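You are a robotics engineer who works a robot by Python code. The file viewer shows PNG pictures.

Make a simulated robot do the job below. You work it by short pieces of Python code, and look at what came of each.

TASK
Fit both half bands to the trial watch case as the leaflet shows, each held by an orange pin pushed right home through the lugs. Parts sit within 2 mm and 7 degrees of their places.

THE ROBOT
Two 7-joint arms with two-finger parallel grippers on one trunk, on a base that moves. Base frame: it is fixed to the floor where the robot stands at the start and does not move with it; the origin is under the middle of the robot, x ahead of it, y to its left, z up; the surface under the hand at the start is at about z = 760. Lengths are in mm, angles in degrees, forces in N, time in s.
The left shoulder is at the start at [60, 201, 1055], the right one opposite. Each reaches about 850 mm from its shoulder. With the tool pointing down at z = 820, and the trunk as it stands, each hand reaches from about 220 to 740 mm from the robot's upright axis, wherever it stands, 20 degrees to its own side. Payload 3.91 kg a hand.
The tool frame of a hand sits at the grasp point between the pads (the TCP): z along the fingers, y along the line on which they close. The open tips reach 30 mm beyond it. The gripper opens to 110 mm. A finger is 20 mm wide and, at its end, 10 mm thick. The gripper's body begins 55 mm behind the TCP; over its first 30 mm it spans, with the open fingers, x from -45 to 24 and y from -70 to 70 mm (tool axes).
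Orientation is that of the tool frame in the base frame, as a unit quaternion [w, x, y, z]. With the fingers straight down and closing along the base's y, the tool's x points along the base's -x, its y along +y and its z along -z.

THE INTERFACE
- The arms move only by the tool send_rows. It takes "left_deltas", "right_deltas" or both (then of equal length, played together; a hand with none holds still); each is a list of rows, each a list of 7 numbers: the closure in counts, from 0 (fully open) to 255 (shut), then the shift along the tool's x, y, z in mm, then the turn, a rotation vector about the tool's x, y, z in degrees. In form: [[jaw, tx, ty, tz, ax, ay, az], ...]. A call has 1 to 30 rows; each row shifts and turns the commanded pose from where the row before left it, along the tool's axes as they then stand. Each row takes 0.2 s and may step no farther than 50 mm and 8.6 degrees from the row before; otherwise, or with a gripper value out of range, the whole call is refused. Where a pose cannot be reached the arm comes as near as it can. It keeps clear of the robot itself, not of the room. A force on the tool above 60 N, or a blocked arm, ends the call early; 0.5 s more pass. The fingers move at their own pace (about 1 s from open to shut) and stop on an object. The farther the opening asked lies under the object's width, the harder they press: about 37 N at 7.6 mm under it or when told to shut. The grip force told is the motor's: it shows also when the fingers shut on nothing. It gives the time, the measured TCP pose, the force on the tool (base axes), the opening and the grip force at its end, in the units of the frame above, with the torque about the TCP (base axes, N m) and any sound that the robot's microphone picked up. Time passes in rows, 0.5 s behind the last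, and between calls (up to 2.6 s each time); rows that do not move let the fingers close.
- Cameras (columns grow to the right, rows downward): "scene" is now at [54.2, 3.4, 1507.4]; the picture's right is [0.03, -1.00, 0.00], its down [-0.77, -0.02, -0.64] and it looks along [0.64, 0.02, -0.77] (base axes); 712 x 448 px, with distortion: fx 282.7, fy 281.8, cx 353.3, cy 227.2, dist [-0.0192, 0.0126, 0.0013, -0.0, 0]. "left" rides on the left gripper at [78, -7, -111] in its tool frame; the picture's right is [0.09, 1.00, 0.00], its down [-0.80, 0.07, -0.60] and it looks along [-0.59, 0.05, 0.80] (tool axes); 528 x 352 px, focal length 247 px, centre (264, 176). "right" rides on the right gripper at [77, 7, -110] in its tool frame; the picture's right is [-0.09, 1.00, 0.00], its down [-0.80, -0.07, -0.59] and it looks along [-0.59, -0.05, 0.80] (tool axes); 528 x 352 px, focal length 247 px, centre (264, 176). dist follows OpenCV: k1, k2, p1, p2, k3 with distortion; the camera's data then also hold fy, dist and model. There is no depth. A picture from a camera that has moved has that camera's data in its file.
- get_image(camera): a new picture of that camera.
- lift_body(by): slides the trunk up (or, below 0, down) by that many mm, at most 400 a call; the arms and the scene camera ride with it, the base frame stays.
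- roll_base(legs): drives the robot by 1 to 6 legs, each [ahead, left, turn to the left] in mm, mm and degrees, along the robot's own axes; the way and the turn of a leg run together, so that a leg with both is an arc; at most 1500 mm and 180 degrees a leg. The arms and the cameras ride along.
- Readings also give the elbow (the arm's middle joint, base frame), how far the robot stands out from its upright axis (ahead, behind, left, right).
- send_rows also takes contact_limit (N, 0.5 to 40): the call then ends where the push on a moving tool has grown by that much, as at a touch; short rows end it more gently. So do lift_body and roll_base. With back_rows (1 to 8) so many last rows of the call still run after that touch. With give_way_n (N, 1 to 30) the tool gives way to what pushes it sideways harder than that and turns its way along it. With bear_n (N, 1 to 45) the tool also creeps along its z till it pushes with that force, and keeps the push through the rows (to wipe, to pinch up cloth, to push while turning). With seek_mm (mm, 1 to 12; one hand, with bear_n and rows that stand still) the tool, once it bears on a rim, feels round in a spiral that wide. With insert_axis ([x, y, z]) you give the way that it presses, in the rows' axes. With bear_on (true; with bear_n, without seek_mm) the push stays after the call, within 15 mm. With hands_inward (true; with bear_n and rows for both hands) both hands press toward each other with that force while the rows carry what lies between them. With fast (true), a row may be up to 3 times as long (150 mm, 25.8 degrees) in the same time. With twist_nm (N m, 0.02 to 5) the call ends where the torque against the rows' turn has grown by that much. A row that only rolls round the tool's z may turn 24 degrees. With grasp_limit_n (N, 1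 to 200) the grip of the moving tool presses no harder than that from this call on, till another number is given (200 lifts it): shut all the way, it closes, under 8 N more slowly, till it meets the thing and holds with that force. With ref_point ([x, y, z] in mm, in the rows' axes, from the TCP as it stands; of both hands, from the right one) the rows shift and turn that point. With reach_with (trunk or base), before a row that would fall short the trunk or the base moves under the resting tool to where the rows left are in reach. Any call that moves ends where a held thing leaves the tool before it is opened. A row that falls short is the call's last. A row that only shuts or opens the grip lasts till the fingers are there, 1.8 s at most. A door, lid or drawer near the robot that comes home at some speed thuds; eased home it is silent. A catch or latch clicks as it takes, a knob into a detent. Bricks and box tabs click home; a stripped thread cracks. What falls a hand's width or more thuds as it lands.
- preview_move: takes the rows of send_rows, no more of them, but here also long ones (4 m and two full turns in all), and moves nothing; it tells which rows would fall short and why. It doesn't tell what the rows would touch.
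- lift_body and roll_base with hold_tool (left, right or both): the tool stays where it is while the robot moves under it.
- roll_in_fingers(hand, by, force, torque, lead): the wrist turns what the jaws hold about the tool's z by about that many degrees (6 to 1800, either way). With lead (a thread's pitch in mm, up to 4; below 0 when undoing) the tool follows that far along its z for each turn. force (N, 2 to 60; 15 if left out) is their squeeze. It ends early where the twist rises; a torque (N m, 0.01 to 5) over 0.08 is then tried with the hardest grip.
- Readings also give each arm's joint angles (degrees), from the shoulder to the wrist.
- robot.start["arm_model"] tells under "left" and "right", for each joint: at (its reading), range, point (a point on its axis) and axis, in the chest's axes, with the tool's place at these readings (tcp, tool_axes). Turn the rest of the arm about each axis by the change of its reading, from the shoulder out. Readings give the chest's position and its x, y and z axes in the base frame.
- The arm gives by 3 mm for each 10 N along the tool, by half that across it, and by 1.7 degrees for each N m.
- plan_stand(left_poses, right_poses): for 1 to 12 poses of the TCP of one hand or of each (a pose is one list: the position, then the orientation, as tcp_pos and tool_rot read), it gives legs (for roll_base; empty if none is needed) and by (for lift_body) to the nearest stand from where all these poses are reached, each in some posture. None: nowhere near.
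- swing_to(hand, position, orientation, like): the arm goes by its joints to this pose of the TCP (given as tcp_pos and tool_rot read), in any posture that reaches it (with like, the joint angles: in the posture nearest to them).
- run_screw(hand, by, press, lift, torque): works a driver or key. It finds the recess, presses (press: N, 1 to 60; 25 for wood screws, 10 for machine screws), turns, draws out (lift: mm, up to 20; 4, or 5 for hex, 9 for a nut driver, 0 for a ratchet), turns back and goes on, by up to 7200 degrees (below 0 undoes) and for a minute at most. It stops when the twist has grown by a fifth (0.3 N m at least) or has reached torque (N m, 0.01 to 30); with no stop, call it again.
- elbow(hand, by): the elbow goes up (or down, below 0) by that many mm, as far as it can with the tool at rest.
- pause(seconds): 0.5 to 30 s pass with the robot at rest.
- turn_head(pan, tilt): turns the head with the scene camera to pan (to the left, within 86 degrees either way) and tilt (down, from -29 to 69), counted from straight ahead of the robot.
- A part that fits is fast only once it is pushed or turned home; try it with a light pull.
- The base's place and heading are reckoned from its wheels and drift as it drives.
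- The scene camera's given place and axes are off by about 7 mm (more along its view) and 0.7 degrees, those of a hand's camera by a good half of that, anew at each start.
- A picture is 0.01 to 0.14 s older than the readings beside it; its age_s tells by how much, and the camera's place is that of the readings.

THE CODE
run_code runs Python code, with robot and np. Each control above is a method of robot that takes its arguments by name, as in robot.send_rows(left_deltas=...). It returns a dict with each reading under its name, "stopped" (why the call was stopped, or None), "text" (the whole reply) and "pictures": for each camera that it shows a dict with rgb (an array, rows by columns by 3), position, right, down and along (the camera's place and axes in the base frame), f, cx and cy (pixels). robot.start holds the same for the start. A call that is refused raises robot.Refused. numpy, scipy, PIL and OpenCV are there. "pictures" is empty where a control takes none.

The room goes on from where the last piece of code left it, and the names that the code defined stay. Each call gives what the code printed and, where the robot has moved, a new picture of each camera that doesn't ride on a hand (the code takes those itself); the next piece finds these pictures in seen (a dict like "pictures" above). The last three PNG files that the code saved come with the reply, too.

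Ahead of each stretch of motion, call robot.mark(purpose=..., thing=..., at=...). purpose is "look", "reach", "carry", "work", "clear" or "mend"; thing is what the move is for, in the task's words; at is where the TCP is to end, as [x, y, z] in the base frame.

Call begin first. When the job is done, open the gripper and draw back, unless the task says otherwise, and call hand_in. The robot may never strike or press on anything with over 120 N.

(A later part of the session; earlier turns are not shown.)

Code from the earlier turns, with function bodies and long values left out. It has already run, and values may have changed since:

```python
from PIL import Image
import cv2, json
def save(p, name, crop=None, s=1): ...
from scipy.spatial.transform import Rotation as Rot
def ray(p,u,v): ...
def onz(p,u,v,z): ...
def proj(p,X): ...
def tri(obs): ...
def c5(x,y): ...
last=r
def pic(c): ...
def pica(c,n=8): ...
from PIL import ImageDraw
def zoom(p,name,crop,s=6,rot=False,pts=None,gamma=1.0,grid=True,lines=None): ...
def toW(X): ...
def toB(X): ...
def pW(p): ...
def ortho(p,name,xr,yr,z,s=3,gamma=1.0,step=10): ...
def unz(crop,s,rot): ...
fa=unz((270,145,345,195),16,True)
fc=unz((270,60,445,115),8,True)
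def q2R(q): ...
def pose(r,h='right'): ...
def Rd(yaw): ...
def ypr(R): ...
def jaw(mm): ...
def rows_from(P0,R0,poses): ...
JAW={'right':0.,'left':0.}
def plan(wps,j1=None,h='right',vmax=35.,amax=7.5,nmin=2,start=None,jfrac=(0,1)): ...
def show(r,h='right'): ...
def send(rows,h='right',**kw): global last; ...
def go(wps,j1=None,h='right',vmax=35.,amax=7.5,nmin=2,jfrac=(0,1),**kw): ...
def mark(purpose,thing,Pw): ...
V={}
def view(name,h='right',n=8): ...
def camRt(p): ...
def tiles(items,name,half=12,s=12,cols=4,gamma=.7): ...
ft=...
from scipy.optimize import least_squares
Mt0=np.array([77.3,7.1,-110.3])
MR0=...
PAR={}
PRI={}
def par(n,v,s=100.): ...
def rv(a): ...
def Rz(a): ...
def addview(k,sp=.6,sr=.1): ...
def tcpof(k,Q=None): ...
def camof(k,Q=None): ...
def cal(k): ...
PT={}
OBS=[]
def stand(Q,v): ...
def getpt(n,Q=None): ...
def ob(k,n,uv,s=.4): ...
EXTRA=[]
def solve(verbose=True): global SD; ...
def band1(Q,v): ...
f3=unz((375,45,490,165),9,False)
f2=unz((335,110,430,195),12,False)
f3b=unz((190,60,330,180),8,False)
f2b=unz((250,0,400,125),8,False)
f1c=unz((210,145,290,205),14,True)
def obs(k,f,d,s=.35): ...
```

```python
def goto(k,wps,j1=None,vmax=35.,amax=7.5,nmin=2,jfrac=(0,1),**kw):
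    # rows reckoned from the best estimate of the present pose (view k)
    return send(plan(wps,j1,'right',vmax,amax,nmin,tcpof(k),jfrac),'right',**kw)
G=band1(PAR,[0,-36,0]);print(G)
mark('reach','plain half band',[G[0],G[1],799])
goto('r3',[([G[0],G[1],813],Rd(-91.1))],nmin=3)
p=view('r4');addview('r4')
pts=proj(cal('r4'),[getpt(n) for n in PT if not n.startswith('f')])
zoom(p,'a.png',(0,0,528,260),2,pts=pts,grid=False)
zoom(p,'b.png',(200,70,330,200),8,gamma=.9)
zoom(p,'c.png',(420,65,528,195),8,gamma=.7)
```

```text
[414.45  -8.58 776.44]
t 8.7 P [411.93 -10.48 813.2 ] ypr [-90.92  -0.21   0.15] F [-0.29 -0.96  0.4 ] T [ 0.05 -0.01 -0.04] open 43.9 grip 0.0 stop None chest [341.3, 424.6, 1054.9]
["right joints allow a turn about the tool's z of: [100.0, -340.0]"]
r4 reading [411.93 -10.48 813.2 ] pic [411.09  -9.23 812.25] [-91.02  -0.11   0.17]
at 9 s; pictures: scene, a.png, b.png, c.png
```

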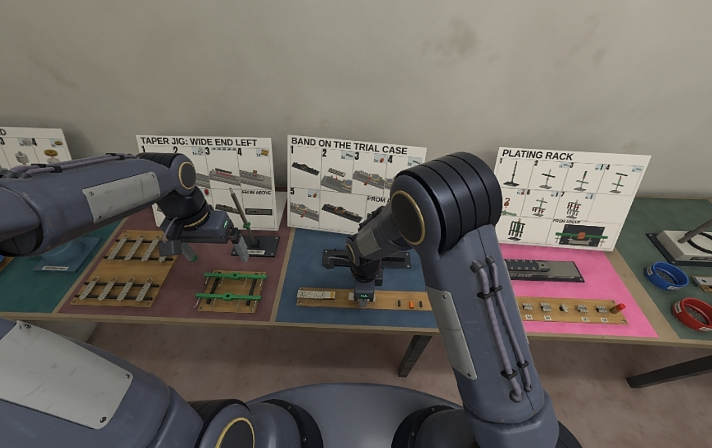

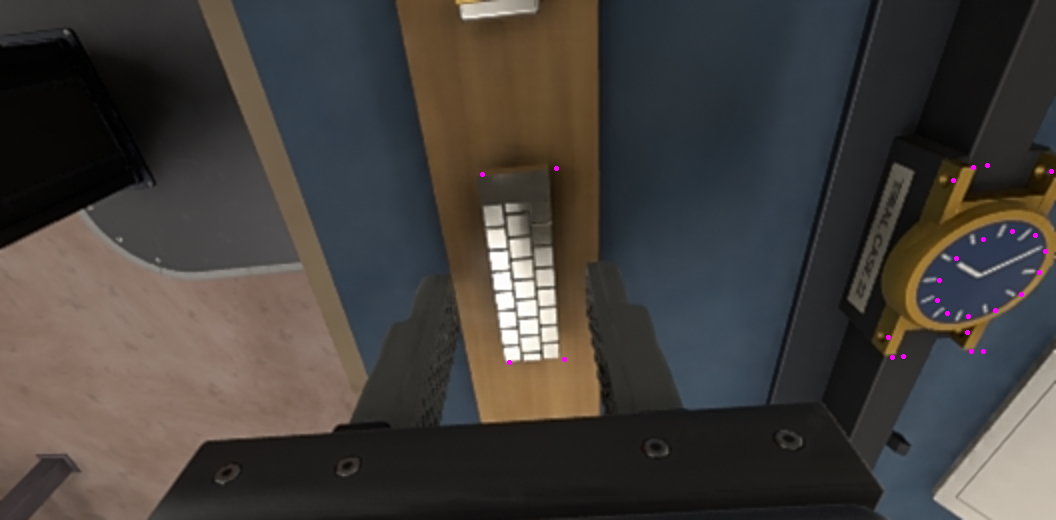

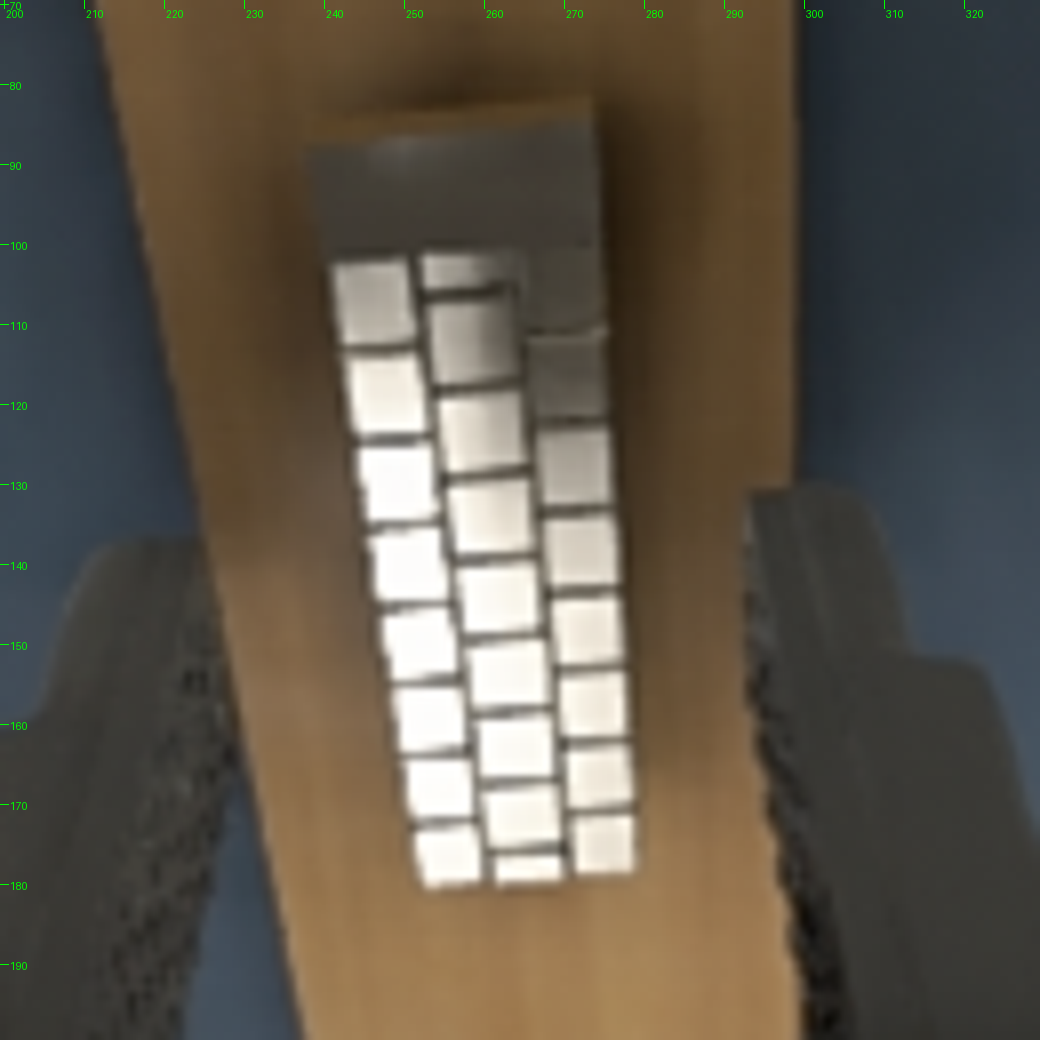

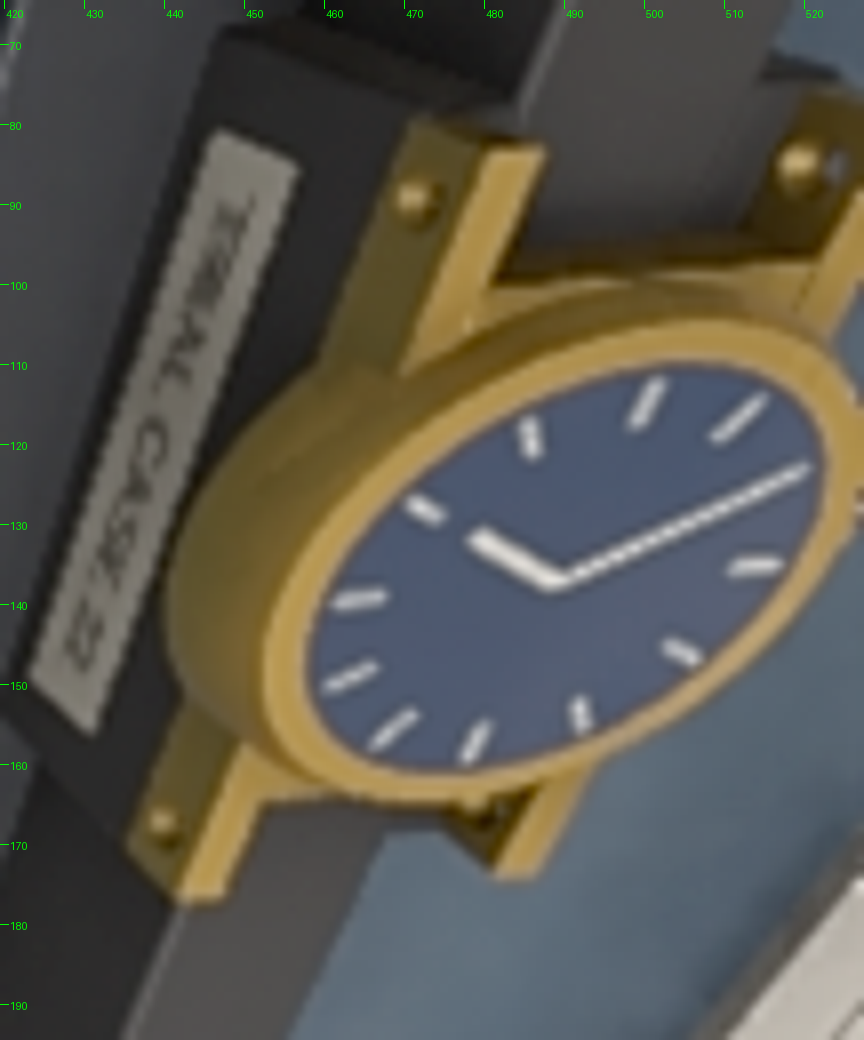

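```python
f4=unz((420,65,528,195),8,False);f4b=unz((200,70,330,200),8,False)
obs('r4',f4,dict(m0=(755,567),m60=(738,419),m90=(647,404),m120=(530,438),m150=(425,510),m180=(359,600),m210=(351,677),m240=(394,730),m270=(476,742),m300=(581,716),m330=(682,653)),.25)
obs('r4',f4,dict(hLN=(417,203),hLF=(801,169),hRN=(165,826),lugLNo=(487,148),lugLNi=(549,145),lugRNo=(173,904),lugRNi=(223,902),lugRFi=(493,880),lugRFo=(539,878),labLB=(217,127),labLT=(301,168),labRT=(93,738),labRB=(29,681)),.4)
obs('r4',f4b,dict(b1eN=(307,146),b1eF=(595,120),b1tN=(422,889),b1tF=(635,873)))
for k in ('r1','r2','r3','r4'): par('p_'+k,[0,0,0],[1.3,1.3,.7]);par('r_'+k,[0,0,0],.13)
OBS[:]=[(k,n,uv,(.8 if n[0]=='h' and k in('r1','r2','r3') else s)) for k,n,uv,s in OBS]
solve()
for k in ('r1','r2','r3','r4'): P,R=tcpof(k);print(k,P,ypr(R))
print(band1(PAR,[0,-36,0]))
print(last['text'])
```

```text
rms px 0.21318178859848896 cost 39.098542906684706
  bad r1 m120 [ 0.71 -0.55]
mt [ 4.53  3.17 -5.72] +- [1.4 0.6 1.2]
mr [0.19 0.2  0.18] +- [0.17 0.15 0.18]
f [246.92] +- [0.48]
st [548.24  -9.2  790.73  -0.92] +- [1.18 1.22 1.82 0.22]
dial [13.83  8.55] +- [0.1  0.19]
hy [26.31] +- [0.21]
lug [10.9  14.68 31.15  4.39] +- [0.11 0.13 0.22 0.2 ]
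b1 [414.61  27.84 775.12  -1.17] +- [0.82 1.14 1.82 0.23]
b1d [22.37 73.04 -1.22 21.46] +- [0.23 0.48 0.58 0.27]
fing [ 8.79  0.19 30.32] +- [1.32 0.29 0.68]
p_r1 [-1.02  0.07 -0.14] +- [0.99 1.01 0.65]
r_r1 [-0.04  0.01  0.  ] +- [0.12 0.12 0.1 ]
p_r2 [-0.06 -0.19 -0.18] +- [0.76 0.73 0.52]
r_r2 [ 0.   -0.01  0.08] +- [0.12 0.12 0.09]
p_r3 [-0.27 -0.14 -0.1 ] +- [0.81 0.76 0.46]
r_r3 [ 0.04  0.06 -0.01] +- [0.11 0.11 0.09]
X_tscrFR [ 389.83 -237.02  763.04] +- [1.3  2.06 2.79]
X_labLT [533.91  16.37 779.17] +- [1.28 1.26 2.1 ]
X_labRT [534.1  -34.5  777.62] +- [1.22 1.29 2.01]
X_labLB [533.61  16.55 768.94] +- [1.3  1.27 2.21]
X_leafBR [ 615.06 -168.34  762.65] +- [2.   2.21 2.49]
X_labRB [533.46 -34.38 767.48] +- [1.21 1.3  2.08]
X_matFR [ 335.62 -255.64  758.08] +- [1.3  2.13 2.85]
X_sscrFR [ 524.21 -149.71  763.27] +- [2.18 2.08 3.42]
X_trayFR [ 382.1  -246.    761.55] +- [1.31 2.12 2.82]
p_r4 [1.41 0.24 0.42] +- [0.8  0.76 0.53]
r_r4 [-0.03 -0.05 -0.06] +- [0.11 0.11 0.09]
r1 [ 368.9   -66.99 1021.28] [-0.42  0.09 -0.2 ]
r2 [396.05 -38.4  920.25] [-47.84   0.22  -0.1 ]
r3 [424.93 -11.48 845.06] [-90.89  -0.12   0.15]
r4 [412.79  -9.43 813.  ] [-91.05  -0.19   0.14]
[413.87  -8.15 775.12]
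time_s: 8.7
left_tcp_pos: [844.3, 443.1, 1013.7]
left_tool_rot: [-0.001, 0.311, 0.95, -0.001]
left_contact_force: [0.0, 0.9, 0.3]
left_torque: [0.0, -0.02, 0.01]
left_opening: 109.8
left_gripper_force: 0.1
left_joint angles: [1.4, 10.2, -7.8, 106.6, -21.0, 61.7, 0.7]
left_elbow: [625.6, 610.2, 1366.3]
right_tcp_pos: [666.8, 172.4, 813.2]
right_tool_rot: [0.001, 0.895, 0.447, 0.002]
right_contact_force: [-0.8, -0.6, 0.4]
right_torque: [0.03, -0.04, -0.04]
right_opening: 43.9
right_gripper_force: 0.0
right_joint angles: [-41.8, 58.1, -21.3, 103.9, 0.8, 29.5, 118.4]
right_elbow: [513.5, 197.3, 1287.5]
right joints allow a turn about the tool's z of: [100.0, -340.0]
trunk travel left (down, up): [-499.0, 91.0]
robot x, y, heading: [339.1, 421.3, -36.4]
stands out: [469.0, 287.0, 384.0, 298.0]
chest position: [341.3, 424.6, 1054.9]
chest axes: [[0.8056, -0.5924, -0.0017], [0.5924, 0.8056, -0.0009], [0.0019, -0.0003, 1.0]]
head pan, tilt: [1.8, 50.1]
at 9 s; pictures: none, as the robot has not moved
```

```python
G=band1(PAR,[0,-36,0])
mark('reach','plain half band',[G[0],G[1],797])
goto('r4',[([G[0],G[1],797],Rd(-91.15))],jaw(32),nmin=3,contact_limit=8)
p=view('r5');addview('r5',[1.3,1.3,.7],.13)
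zoom(p,'a.png',(200,80,330,210),8,gamma=.9)
if not last['stopped']:
    send([[255,0,0,0,0,0,0]],grasp_limit_n=25)
    p=view('r6');addview('r6',[1.3,1.3,.7],.13)
    zoom(p,'b.png',(200,80,330,210),8,gamma=.9)
    zoom(p,'c.png',(420,65,528,215),7,gamma=.7)
```

```text
t 9.8 P [414.17  -6.25 795.9 ] ypr [-90.92  -0.05   0.1 ] F [-0.1 -0.2  0.5] T [-0.    0.02 -0.01] open 31.4 grip 0.1 stop None chest [341.4, 424.7, 1054.9]
["right joints allow a turn about the tool's z of: [100.0, -340.0]"]
r5 reading [414.17  -6.25 795.9 ] pic [412.14  -6.44 796.44] [-90.96  -0.08  -0.04]
t 11.1 P [414.5   -6.01 796.3 ] ypr [-90.92   0.21  -0.15] F [-0.14  0.02  0.7 ] T [-0.01  0.   -0.03] open 21.1 grip 21.6 stop None chest [341.4, 424.7, 1054.9]
["right joints allow a turn about the tool's z of: [100.0, -340.0]"]
r6 reading [414.5   -6.01 796.3 ] pic [411.43  -5.98 798.19] [-90.95   0.12  -0.13]
at 11 s; pictures: scene, a.png, b.png, c.png
```

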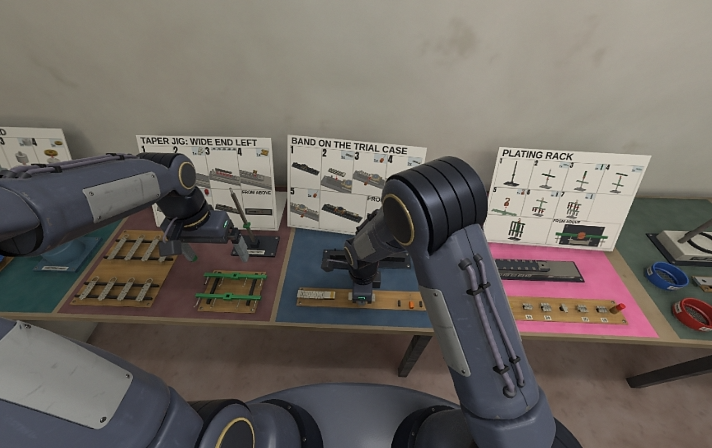

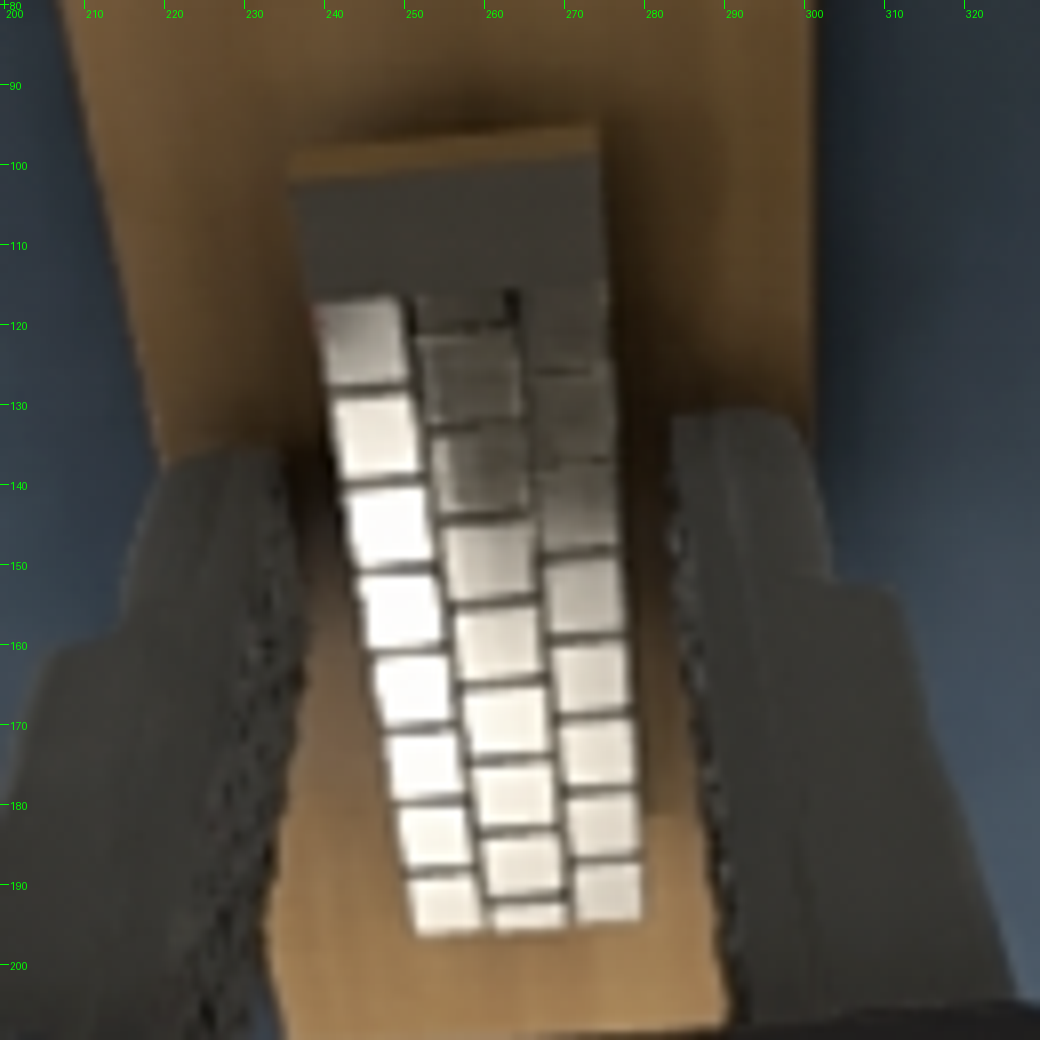

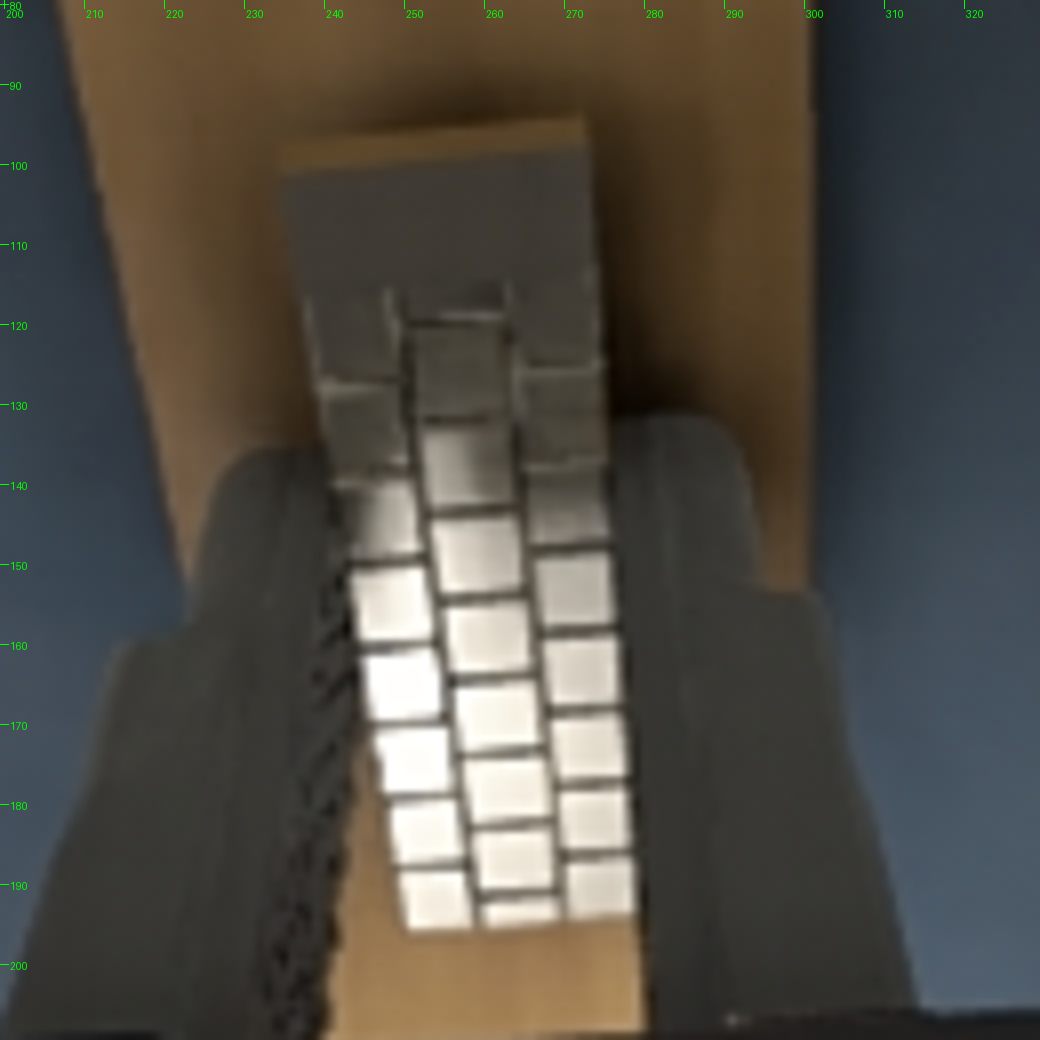

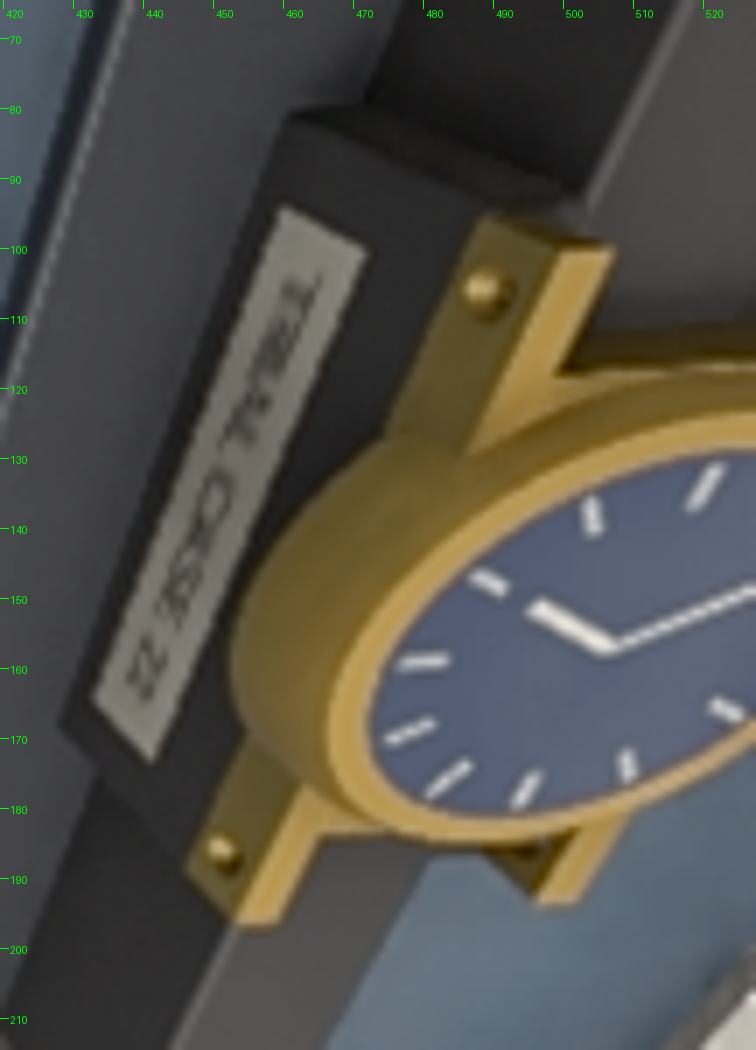

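```python
f6=unz((420,65,528,215),7,False);f6b=unz((200,80,330,210),8,False)
for n in ('p_r5','r_r5'): PAR.pop(n);PRI.pop(n)
V['r6']['nom']=((V['r6']['nom'][0]+V['r5']['nom'][0])/2,Rot.from_matrix([V['r6']['nom'][1],V['r5']['nom'][1]]).mean().as_matrix())
par('p_r6',[0,0,0],[1,1,.6])
obs('r6',f6,dict(m90=(705,487),m120=(592,516),m150=(489,583),m180=(423,662),m210=(410,733),m240=(449,780),m270=(526,791),m300=(627,767),m330=(727,711)),.25)
par('lugb',-4.5,2)
PT['lugLNb']=lambda Q: stand(Q,[-Q['lug'][1],Q['lug'][2],Q['lugb'][0]])
PT['lugRNb']=lambda Q: stand(Q,[-Q['lug'][1],-Q['lug'][2],Q['lugb'][0]])
obs('r6',f6,dict(hLN=(487,295),hRN=(223,857),lugLNo=(560,248),lugLNi=(618,245),lugRNo=(231,926),lugRNi=(279,924),lugRFi=(533,908),lugRFo=(577,906),labLB=(282,203),labLT=(369,252),labRT=(153,765),labRB=(90,699),lugLNb=(481,211),lugRNb=(184,867)),.4)
obs('r4',f4,dict(lugLNb=(412,118),lugRNb=(126,846)),.5)
obs('r6',f6b,dict(b1eN=(289,183),b1eF=(599,155),b1tN=(416,937),b1tF=(643,918)))
par('bth',7,2)
for t_,sx in (('N',-1),('F',1)): PT['b1b'+t_]=lambda Q,sx=sx: band1(Q,[sx*Q['b1d'][0]/2,0,-Q['bth'][0]])
obs('r6',f6b,dict(b1bN=(290,152),b1bF=(597,123)));obs('r4',f4b,dict(b1bN=(308,119),b1bF=(592,93)))
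# band in the tool frame: origin at the middle of the end's top edge
par('h1',[35,0,22],[5,.5,3]);par('h1r',[0,0,0],[.5,.5,.5])
def held(Q,v,n='h1'): return Q[n]+rv(Q[n+'r'])@np.array(v,float)
for t_,sy in (('N',-1),('F',1)):
    PT['fh1e'+t_]=lambda Q,sy=sy: held(Q,[0,sy*Q['b1d'][0]/2,0])
    PT['fh1b'+t_]=lambda Q,sy=sy: held(Q,[0,sy*Q['b1d'][0]/2,Q['bth'][0]])
    PT['fh1t'+t_]=lambda Q,sy=sy: held(Q,[-Q['b1d'][1],sy*Q['b1d'][3]/2,-Q['b1d'][2]])
obs('tool',f6b,dict(fh1eN=(278,178),fh1eF=(587,149),fh1bN=(279,146),fh1bF=(585,117),fh1tN=(406,933),fh1tF=(636,915)))
EXTRA.append(lambda Q: ((tcpof('r6',Q)[0]+tcpof('r6',Q)[1]@Q['h1'])[2]-Q['b1'][2])/.3)
solve(False)
def rep(*ns):
    for n in ns: print(n,PAR[n],'+-',SD[n])
rep('mt','mr','st','hy','lug','lugb','b1','b1d','bth','h1','h1r','fing')
P,R=tcpof('r6');print(P,ypr(R))
# rail and posts
def tostand(X): return (np.array(X)-PAR['st'][:3])@Rz(PAR['st'][3])
f2c=unz((420,25,510,125),10,False)
zs=PAR['st'][2]
print('post RF top corner',tostand(tri([(cal('r3'),*ft(204,1016)[1]),(cal('r1'),*f1c(412,262))])[0]))
for z in (-3,-3.5,-4,-4.5):
    print(z,'rail near',[tostand(onz(cal(k),*uv,zs+z))[:2] for k,uv in [('r6',f6(640,100)),('r6',f6(200,990)),('r4',f4(540,60)),('r3',f3(535,80)),('r2',f2c(200,745)),('r1',f1c(300,428))]],'far',[tostand(onz(cal(k),*uv,zs+z))[:2] for k,uv in [('r6',f6(375,965)),('r3',f3(765,60)),('r2',f2c(250,860))]])
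print('case wall top',[tostand(onz(cal(k),*uv,zs+PAR['lug'][3])) for k,uv in [('r6',f6(600,374)),('r4',f4(540,285)),('r3',f3(520,346)),('r3',f3(350,868)),('r6',f6(350,833))]])
print('posts L',[tostand(onz(cal('r2'),*f2c(*xy),zs)) for xy in [(362,828),(416,784),(443,803),(390,850),(238,675),(300,625),(312,640),(252,690)]])
```

```text
rms px 0.22300359630687344 cost 57.25925101008727
  bad r1 m120 [ 0.74 -0.56]
mt [ 5.1   3.22 -5.85] +- [1.23 0.52 1.11]
mr [0.19 0.16 0.19] +- [0.14 0.13 0.17]
st [548.22  -9.02 790.41  -0.95] +- [0.96 1.11 1.47 0.2 ]
hy [26.41] +- [0.18]
lug [10.93 14.71 31.22  4.32] +- [0.1  0.11 0.19 0.15]
lugb [-3.51] +- [0.21]
b1 [414.26  28.1  774.97  -1.06] +- [0.64 1.04 1.45 0.2 ]
b1d [22.43 73.19 -1.58 21.5 ] +- [0.17 0.42 0.52 0.21]
bth [6.5] +- [0.36]
h1 [34.63 -0.27 22.24] +- [1.04 0.2  1.33]
h1r [ 0.27  0.25 -0.05] +- [0.45 0.28 0.21]
fing [ 9.17  0.22 30.32] +- [1.17 0.28 0.67]
[413.2   -6.05 797.26] [-91.02   0.06  -0.13]
post RF top corner [ 14.13 -81.66   1.19]
-3 rail near [array([-7.53, 38.73]), array([ -8.27, -46.66]), array([-7.69, 34.46]), array([-7.82, 37.75]), array([-8.26, 76.53]), array([ -7.66, -65.73])] far [array([  7.56, -44.68]), array([ 7.97, 37.64]), array([ 7.27, 73.32])]
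-3.5 rail near [array([-7.06, 38.55]), array([ -7.81, -47.18]), array([-7.28, 34.3 ]), array([-7.52, 37.63]), array([-7.88, 76.62]), array([ -7.3 , -65.75])] far [array([  8.09, -45.19]), array([ 8.32, 37.53]), array([ 7.68, 73.4 ])]
-4 rail near [array([-6.6 , 38.37]), array([ -7.35, -47.69]), array([-6.86, 34.15]), array([-7.21, 37.52]), array([-7.49, 76.7 ]), array([ -6.93, -65.78])] far [array([  8.61, -45.7 ]), array([ 8.67, 37.41]), array([ 8.1 , 73.47])]
-4.5 rail near [array([-6.13, 38.19]), array([ -6.89, -48.21]), array([-6.44, 33.99]), array([-6.91, 37.4 ]), array([-7.11, 76.78]), array([ -6.57, -65.8 ])] far [array([  9.14, -46.21]), array([ 9.02, 37.3 ]), array([ 8.52, 73.55])]
case wall top [array([-7.65, 21.51,  4.32]), array([-7.31, 21.43,  4.32]), array([-7.78, 21.33,  4.32]), array([ -8.66, -21.46,   4.32]), array([ -8.63, -20.91,   4.32])]
posts L [array([10.47, 81.66,  0.  ]), array([10.26, 87.33,  0.  ]), array([14.35, 88.03,  0.  ]), array([14.99, 82.25,  0.  ]), array([-14.23,  82.03,   0.  ]), array([-14.12,  88.26,   0.  ]), array([-11.81,  88.24,   0.  ]), array([-11.75,  82.1 ,   0.  ])]
at 11 s; pictures: none, as the robot has not moved
```

```python
LOG=[]
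def send(rows,h='right',**kw):
    global last
    r=robot.send_rows(**{h+'_deltas':rows},**kw); last=r; JAW[h]=rows[-1][0]; LOG.append((rows,kw,r['stopped'],pose(r,h))); show(r,h); return r
def apply_rows(P,R,rows):
    for r in rows:
        P=P+R@np.array(r[1:4]);R=R@rv(r[4:7])
    return P,R
def band_goal(side,dz=0,gap=.45,n='h1'):
    sy=1 if side=='L' else -1
    Rb=Rz(PAR['st'][3])@Rd(90*sy)   # band axes as tool axes
    Rt=Rb@rv(PAR[n+'r']).T
    E=stand(PAR,[0,sy*(PAR['hy'][0]-5+gap),3.25+dz])
    return E-Rt@PAR[n],Rt
Pg,Rg=band_goal('L');print(Pg,ypr(Rg))
P0,R0=tcpof('r6')
mark('carry','plain half band',Pg)
goto('r6',[(P0+[0,0,28],R0),([470,15,858],Rd(-1)),(Pg+[0,0,24],Rg)],vmax=20,amax=8.3)
p=view('r7');addview('r7',[1.3,1.3,.7],.13)
print(apply_rows(P0,R0,LOG[-1][0])[0])
pts=proj(cal('r7'),[getpt(n) for n in PT if not n.startswith('f')])
zoom(p,'a.png',(0,0,528,352),2,pts=pts,grid=False)
zoom(p,'b.png',(200,0,330,130),8,gamma=.7)
zoom(p,'c.png',(200,80,330,210),8,gamma=.7)
```

```text
[549.02  47.36 816.06] [89.    0.26  0.26]
t 16.6 P [549.32  46.95 839.  ] ypr [88.87  0.3   0.42] F [-0.8  -0.09  0.6 ] T [0.   0.03 0.03] open 21.1 grip 21.3 stop None chest [341.8, 424.1, 1055.4]
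["right joints allow a turn about the tool's z of: [260.0, -140.0]"]
r7 reading [549.32  46.95 839.  ] pic [551.26  45.8  840.05] [88.87  0.19  0.43]
[549.02  47.36 840.06]
at 17 s; pictures: scene, a.png, b.png, c.png
```

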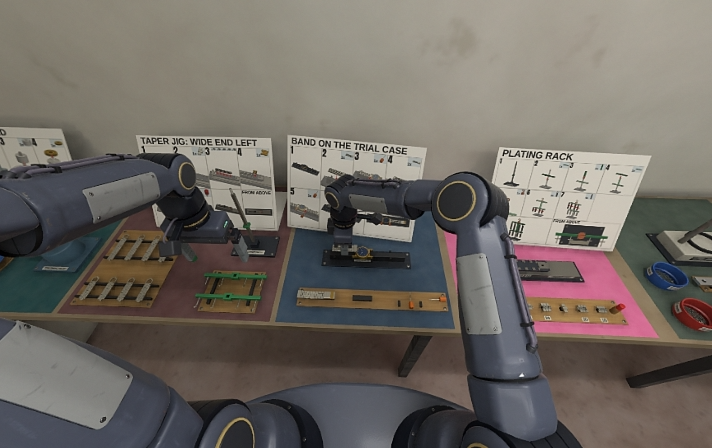

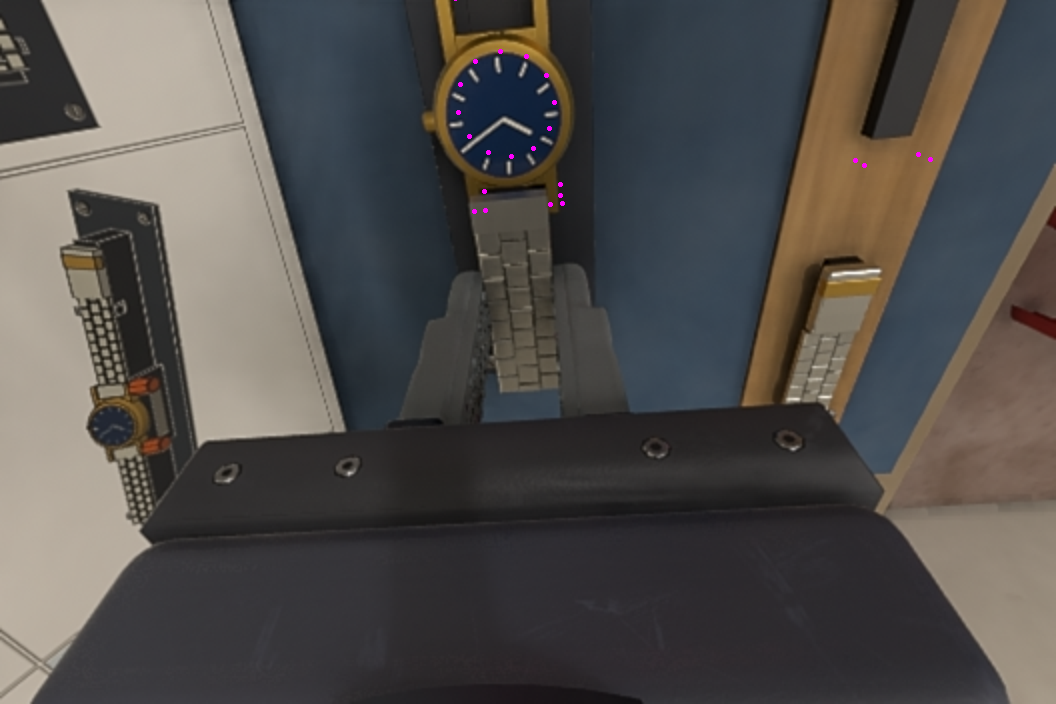

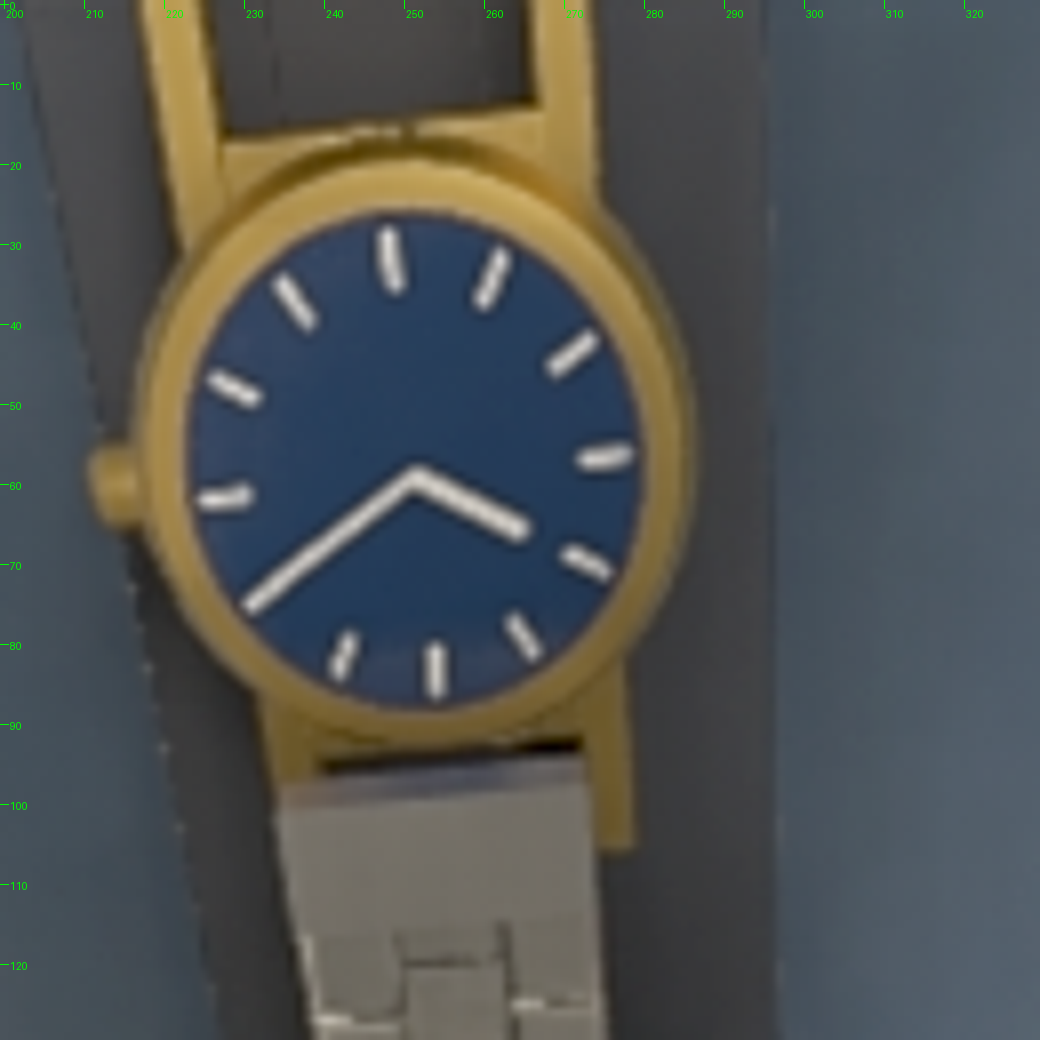

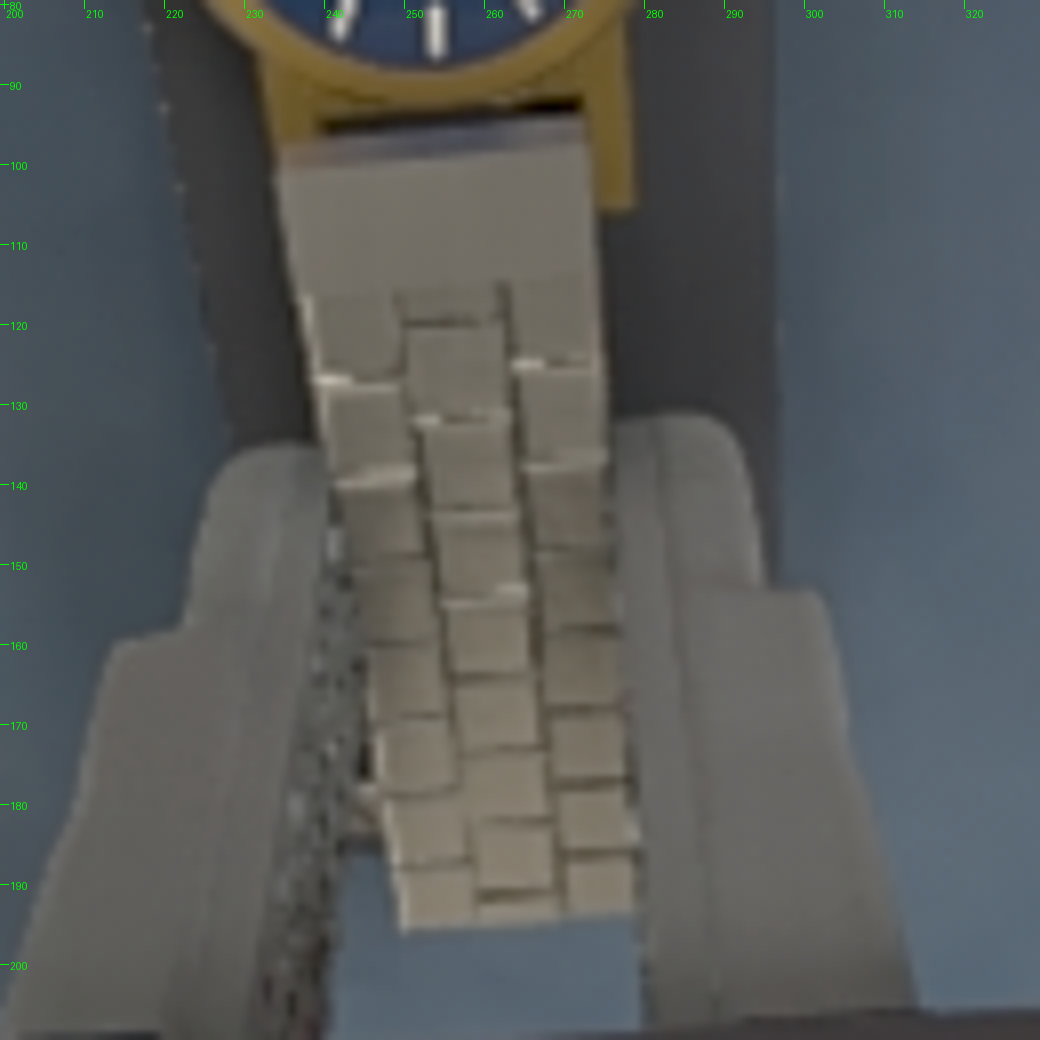

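```python
from scipy.ndimage import map_coordinates
f7=unz((200,0,330,130),8,False)
obs('r7',f7,dict(m0=(225,497),m60=(345,656),m90=(436,671),m120=(524,637),m150=(586,563),m180=(605,457),m210=(573,354),m240=(492,279),m270=(391,260),m300=(295,302),m330=(234,389)),.2)
par('wall',21.4,2)
for s_,sy in (('L',1),('R',-1)):
    for t_,sx in (('N',-1),('F',1)):
        PT['w'+s_+t_]=lambda Q,sy=sy,sx=sx: stand(Q,[sx*Q['lug'][0],sy*Q['wall'][0],Q['lug'][3]])
        PT['wo'+s_+t_]=lambda Q,sy=sy,sx=sx: stand(Q,[sx*Q['lug'][1],sy*18,Q['lug'][3]])
obs('r7',f7,dict(lugLNo=(635,851),wRF=(221,139),wRN=(540,106),wLF=(315,758),wLN=(584,735)),.4)
def rel(k1,k2,rows,s=(1,1,.6),sr=.2):
    dP,dR=apply_rows(np.zeros(3),np.eye(3),rows);Rn=V[k1]['nom'][1];dW=tcpof(k1)[1]@dP
    def f(Q):
        P1,R1=tcpof(k1,Q);P2,R2=tcpof(k2,Q)
        return np.concatenate([(P2-P1-dW)/np.array(s),np.degrees(cv2.Rodrigues((R1@dR).T@R2)[0].ravel())/sr])
    EXTRA.append(f)
rel('r6','r7',LOG[-1][0],(1.5,1.5,1),.3)
solve(False);rep('mt','mr','st','hy','lug','wall','b1d','bth','h1','h1r','dial')
def edge(k,a,b,t0=.15,t1=.85,n=None,w=2.5,img=None):
    p=cal(k);A,B=proj(p,[getpt(a),getpt(b)]);L=np.linalg.norm(B-A);t=(B-A)/L;nn=np.array([-t[1],t[0]])
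    I=V[img or k]['rgb'].astype(float);n=n or max(3,int(L*(t1-t0)))
    ss=np.arange(-w,w+.01,.1);out=[]
    C=[A+(B-A)*x for x in np.linspace(t0,t1,n)];C=[c for c in C if 2<c[0]<525 and 1<c[1]<350]
    if len(C)<2: return None
    prof=np.mean([[map_coordinates(I[...,ch],[c[1]+nn[1]*ss,c[0]+nn[0]*ss],order=1,mode='nearest') for ch in range(3)] for c in C],0)
    g=np.linalg.norm(np.gradient(prof,axis=1),axis=0);g=np.convolve(g,np.hanning(13)/np.hanning(13).sum(),'same')
    i=g.argmax();m=np.abs(ss-ss[i])<1.3;ww=np.clip(g-.3*g[i],0,None)*m;d=(ww*ss).sum()/ww.sum()
    return np.mean(C,0)+nn*d,d,g[i]*10
zt=PAR['st'][2]+PAR['lug'][3]
for a,b,t0,t1 in [('wRF','lugRFi',.15,.85),('wRN','lugRNi',.15,.85),('woRF','lugRFo',.1,.85),('woRN','lugRNo',.1,.85),('woLN','lugLNo',.1,.9),('woLF','lugLFo',0,.45),('wRF','wRN',.1,.3),('wRF','wRN',.7,.9),('wLF','wLN',.1,.9),('lugLNi','lugLNo',.4,.8)]:
    uv,d,g=edge('r7',a,b,t0,t1);print(a,b,round(d,2),round(g),tostand(onz(cal('r7'),*uv,zt)))
for img in ('r6','r7'):
  for a,b,t0,t1,dz in [('fh1eN','fh1tN',.02,.13,0),('fh1eF','fh1tF',.02,.13,0),('fh1eN','fh1eF',.1,.9,0),('fh1bN','fh1bF',.1,.9,6.5),('fh1eN','fh1tN',.88,.98,1.3),('fh1eF','fh1tF',.88,.98,1.3),('fh1eN','fh1tN',.2,.33,1.3),('fh1eF','fh1tF',.2,.33,1.3),('fh1tN','fh1tF',.1,.9,1.3)]:
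    uv,d,g=edge('tool',a,b,t0,t1,img=img,w=1.8);print(img,a,b,round(d,2),round(g),onz(cal('tool'),*uv,PAR['h1'][2]+dz))
P,R=tcpof('r7');print(P,ypr(R),tostand(P+R@PAR['h1']),tostand(P+R@held(PAR,[-73,0,0])))
```

```text
rms px 0.22026848839442145 cost 64.87385800603352
  bad r1 m120 [ 0.75 -0.55]
mt [ 6.92  2.98 -5.96] +- [0.7  0.45 1.11]
mr [0.12 0.08 0.14] +- [0.12 0.12 0.16]
st [548.46  -7.69 790.3   -0.9 ] +- [0.74 0.64 1.38 0.19]
hy [26.48] +- [0.15]
lug [10.97 14.75 31.32  4.33] +- [0.08 0.1  0.16 0.15]
wall [21.45] +- [0.16]
b1d [22.49 73.39 -1.5  21.56] +- [0.16 0.38 0.51 0.2 ]
bth [6.5] +- [0.36]
h1 [36.06 -0.32 22.52] +- [0.55 0.19 1.3 ]
h1r [ 0.26  0.23 -0.09] +- [0.45 0.28 0.21]
dial [13.93  8.54] +- [0.07 0.14]
wRF lugRFi -0.2 87 [ 11.08 -25.75   4.33]
wRN lugRNi 0.01 98 [-10.98 -24.75   4.33]
woRF lugRFo -0.04 85 [ 14.77 -24.28   4.33]
woRN lugRNo -0.06 81 [-14.71 -22.85   4.33]
woLN lugLNo 0.12 30 [-14.66  24.49   4.33]
woLF lugLFo -0.09 39 [14.69 20.88  4.33]
wRF wRN 0.26 75 [  6.56 -21.33   4.33]
wRF wRN 0.23 90 [ -6.61 -21.34   4.33]
wLF wLN 1.93 47 [-0.02 22.71  4.33]
lugLNi lugLNo -0.33 32 [-13.23  31.09   4.33]
r6 fh1eN fh1tN -0.2 6 [ 31.82 -11.41  22.52]
r6 fh1eF fh1tF -0.19 32 [31.89 11.01 22.52]
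r6 fh1eN fh1eF -0.38 14 [36.28 -0.27 22.52]
r6 fh1bN fh1bF -0.29 26 [36.26 -0.3  29.02]
r6 fh1eN fh1tN -0.29 140 [-30.45 -10.78  23.82]
r6 fh1eF fh1tF 0.02 153 [-30.36  10.58  23.82]
r6 fh1eN fh1tN -0.39 36 [ 19.86 -11.35  23.82]
r6 fh1eF fh1tF -0.27 50 [19.94 11.02 23.82]
r6 fh1tN fh1tF -0.16 104 [-36.73  -0.14  23.82]
r7 fh1eN fh1tN 0.03 62 [ 31.81 -11.54  22.52]
r7 fh1eF fh1tF -0.19 43 [31.89 11.01 22.52]
r7 fh1eN fh1eF -0.57 28 [36.39 -0.27 22.52]
r7 fh1bN fh1bF -0.46 46 [36.36 -0.3  29.02]
r7 fh1eN fh1tN 0.5 70 [-30.53 -11.37  23.82]
r7 fh1eF fh1tF 0.01 29 [-30.36  10.59  23.82]
r7 fh1eN fh1tN -0.27 84 [ 19.85 -11.42  23.82]
r7 fh1eF fh1tF -0.29 63 [19.94 11.03 23.82]
r7 fh1tN fh1tF -0.13 31 [-36.76  -0.14  23.82]
[549.6   45.95 839.66] [88.9   0.24  0.43] [ 0.4  17.75 26.57] [ 0.54 90.75 26.82]
at 17 s; pictures: none, as the robot has not moved
```

```python
print('end piece',[onz(cal('tool'),*f6b(*xy),PAR['h1'][2]) for xy in [(350,177),(355,299)]],[onz(cal('r4'),*f4b(*xy),PAR['b1'][2]) for xy in [(365,141),(370,259),(450,133),(460,253)]],[onz(cal('r3'),*f3b(*xy),PAR['b1'][2]) for xy in [(495,88),(500,203)]])
ob('tool','fh1eN',f7(275,816),.25);ob('tool','fh1eF',f7(587,787),.25)
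solve(False);rep('h1','h1r')
Pg,Rg=band_goal('L',gap=.4);print(Pg,ypr(Rg))
goto('r7',[(Pg+[0,0,9.5],Rg)],nmin=3)
p=view('r8');addview('r8',[1.3,1.3,.7],.13);rel('r7','r8',LOG[-1][0],(.8,.8,.6),.15)
zoom(p,'a.png',(200,0,330,130),8,gamma=.7)
zoom(p,'b.png',(200,80,330,210),8,gamma=.7)
```

```text
end piece [array([35.56, -6.16, 22.52]), array([26.38, -7.06, 22.52])] [array([407.64,  29.42, 774.59]), array([406.64,  20.25, 774.59]), array([414.2 ,  29.32, 774.59]), array([413.82,  19.96, 774.59])] [array([422.43,  29.29, 774.59]), array([421.55,  19.29, 774.59])]
rms px 0.2196037812011897 cost 65.24398901885147
  bad r1 m120 [ 0.75 -0.55]
h1 [36.1  -0.32 22.58] +- [0.55 0.18 1.3 ]
h1r [ 0.27  0.18 -0.1 ] +- [0.43 0.27 0.2 ]
[549.22  50.21 816.25] [89.01  0.27  0.18]
t 17.8 P [550.36  51.29 825.1 ] ypr [88.72  0.46  0.11] F [ 0.14 -0.02 -0.5 ] T [-0.02  0.02 -0.01] open 21.1 grip 21.4 stop None chest [341.8, 424.0, 1055.4]
["right joints allow a turn about the tool's z of: [260.0, -140.0]"]
r8 reading [550.36  51.29 825.1 ] pic [550.32  50.81 825.34] [88.67  0.42 -0.07]
at 18 s; pictures: scene, a.png, b.png
```

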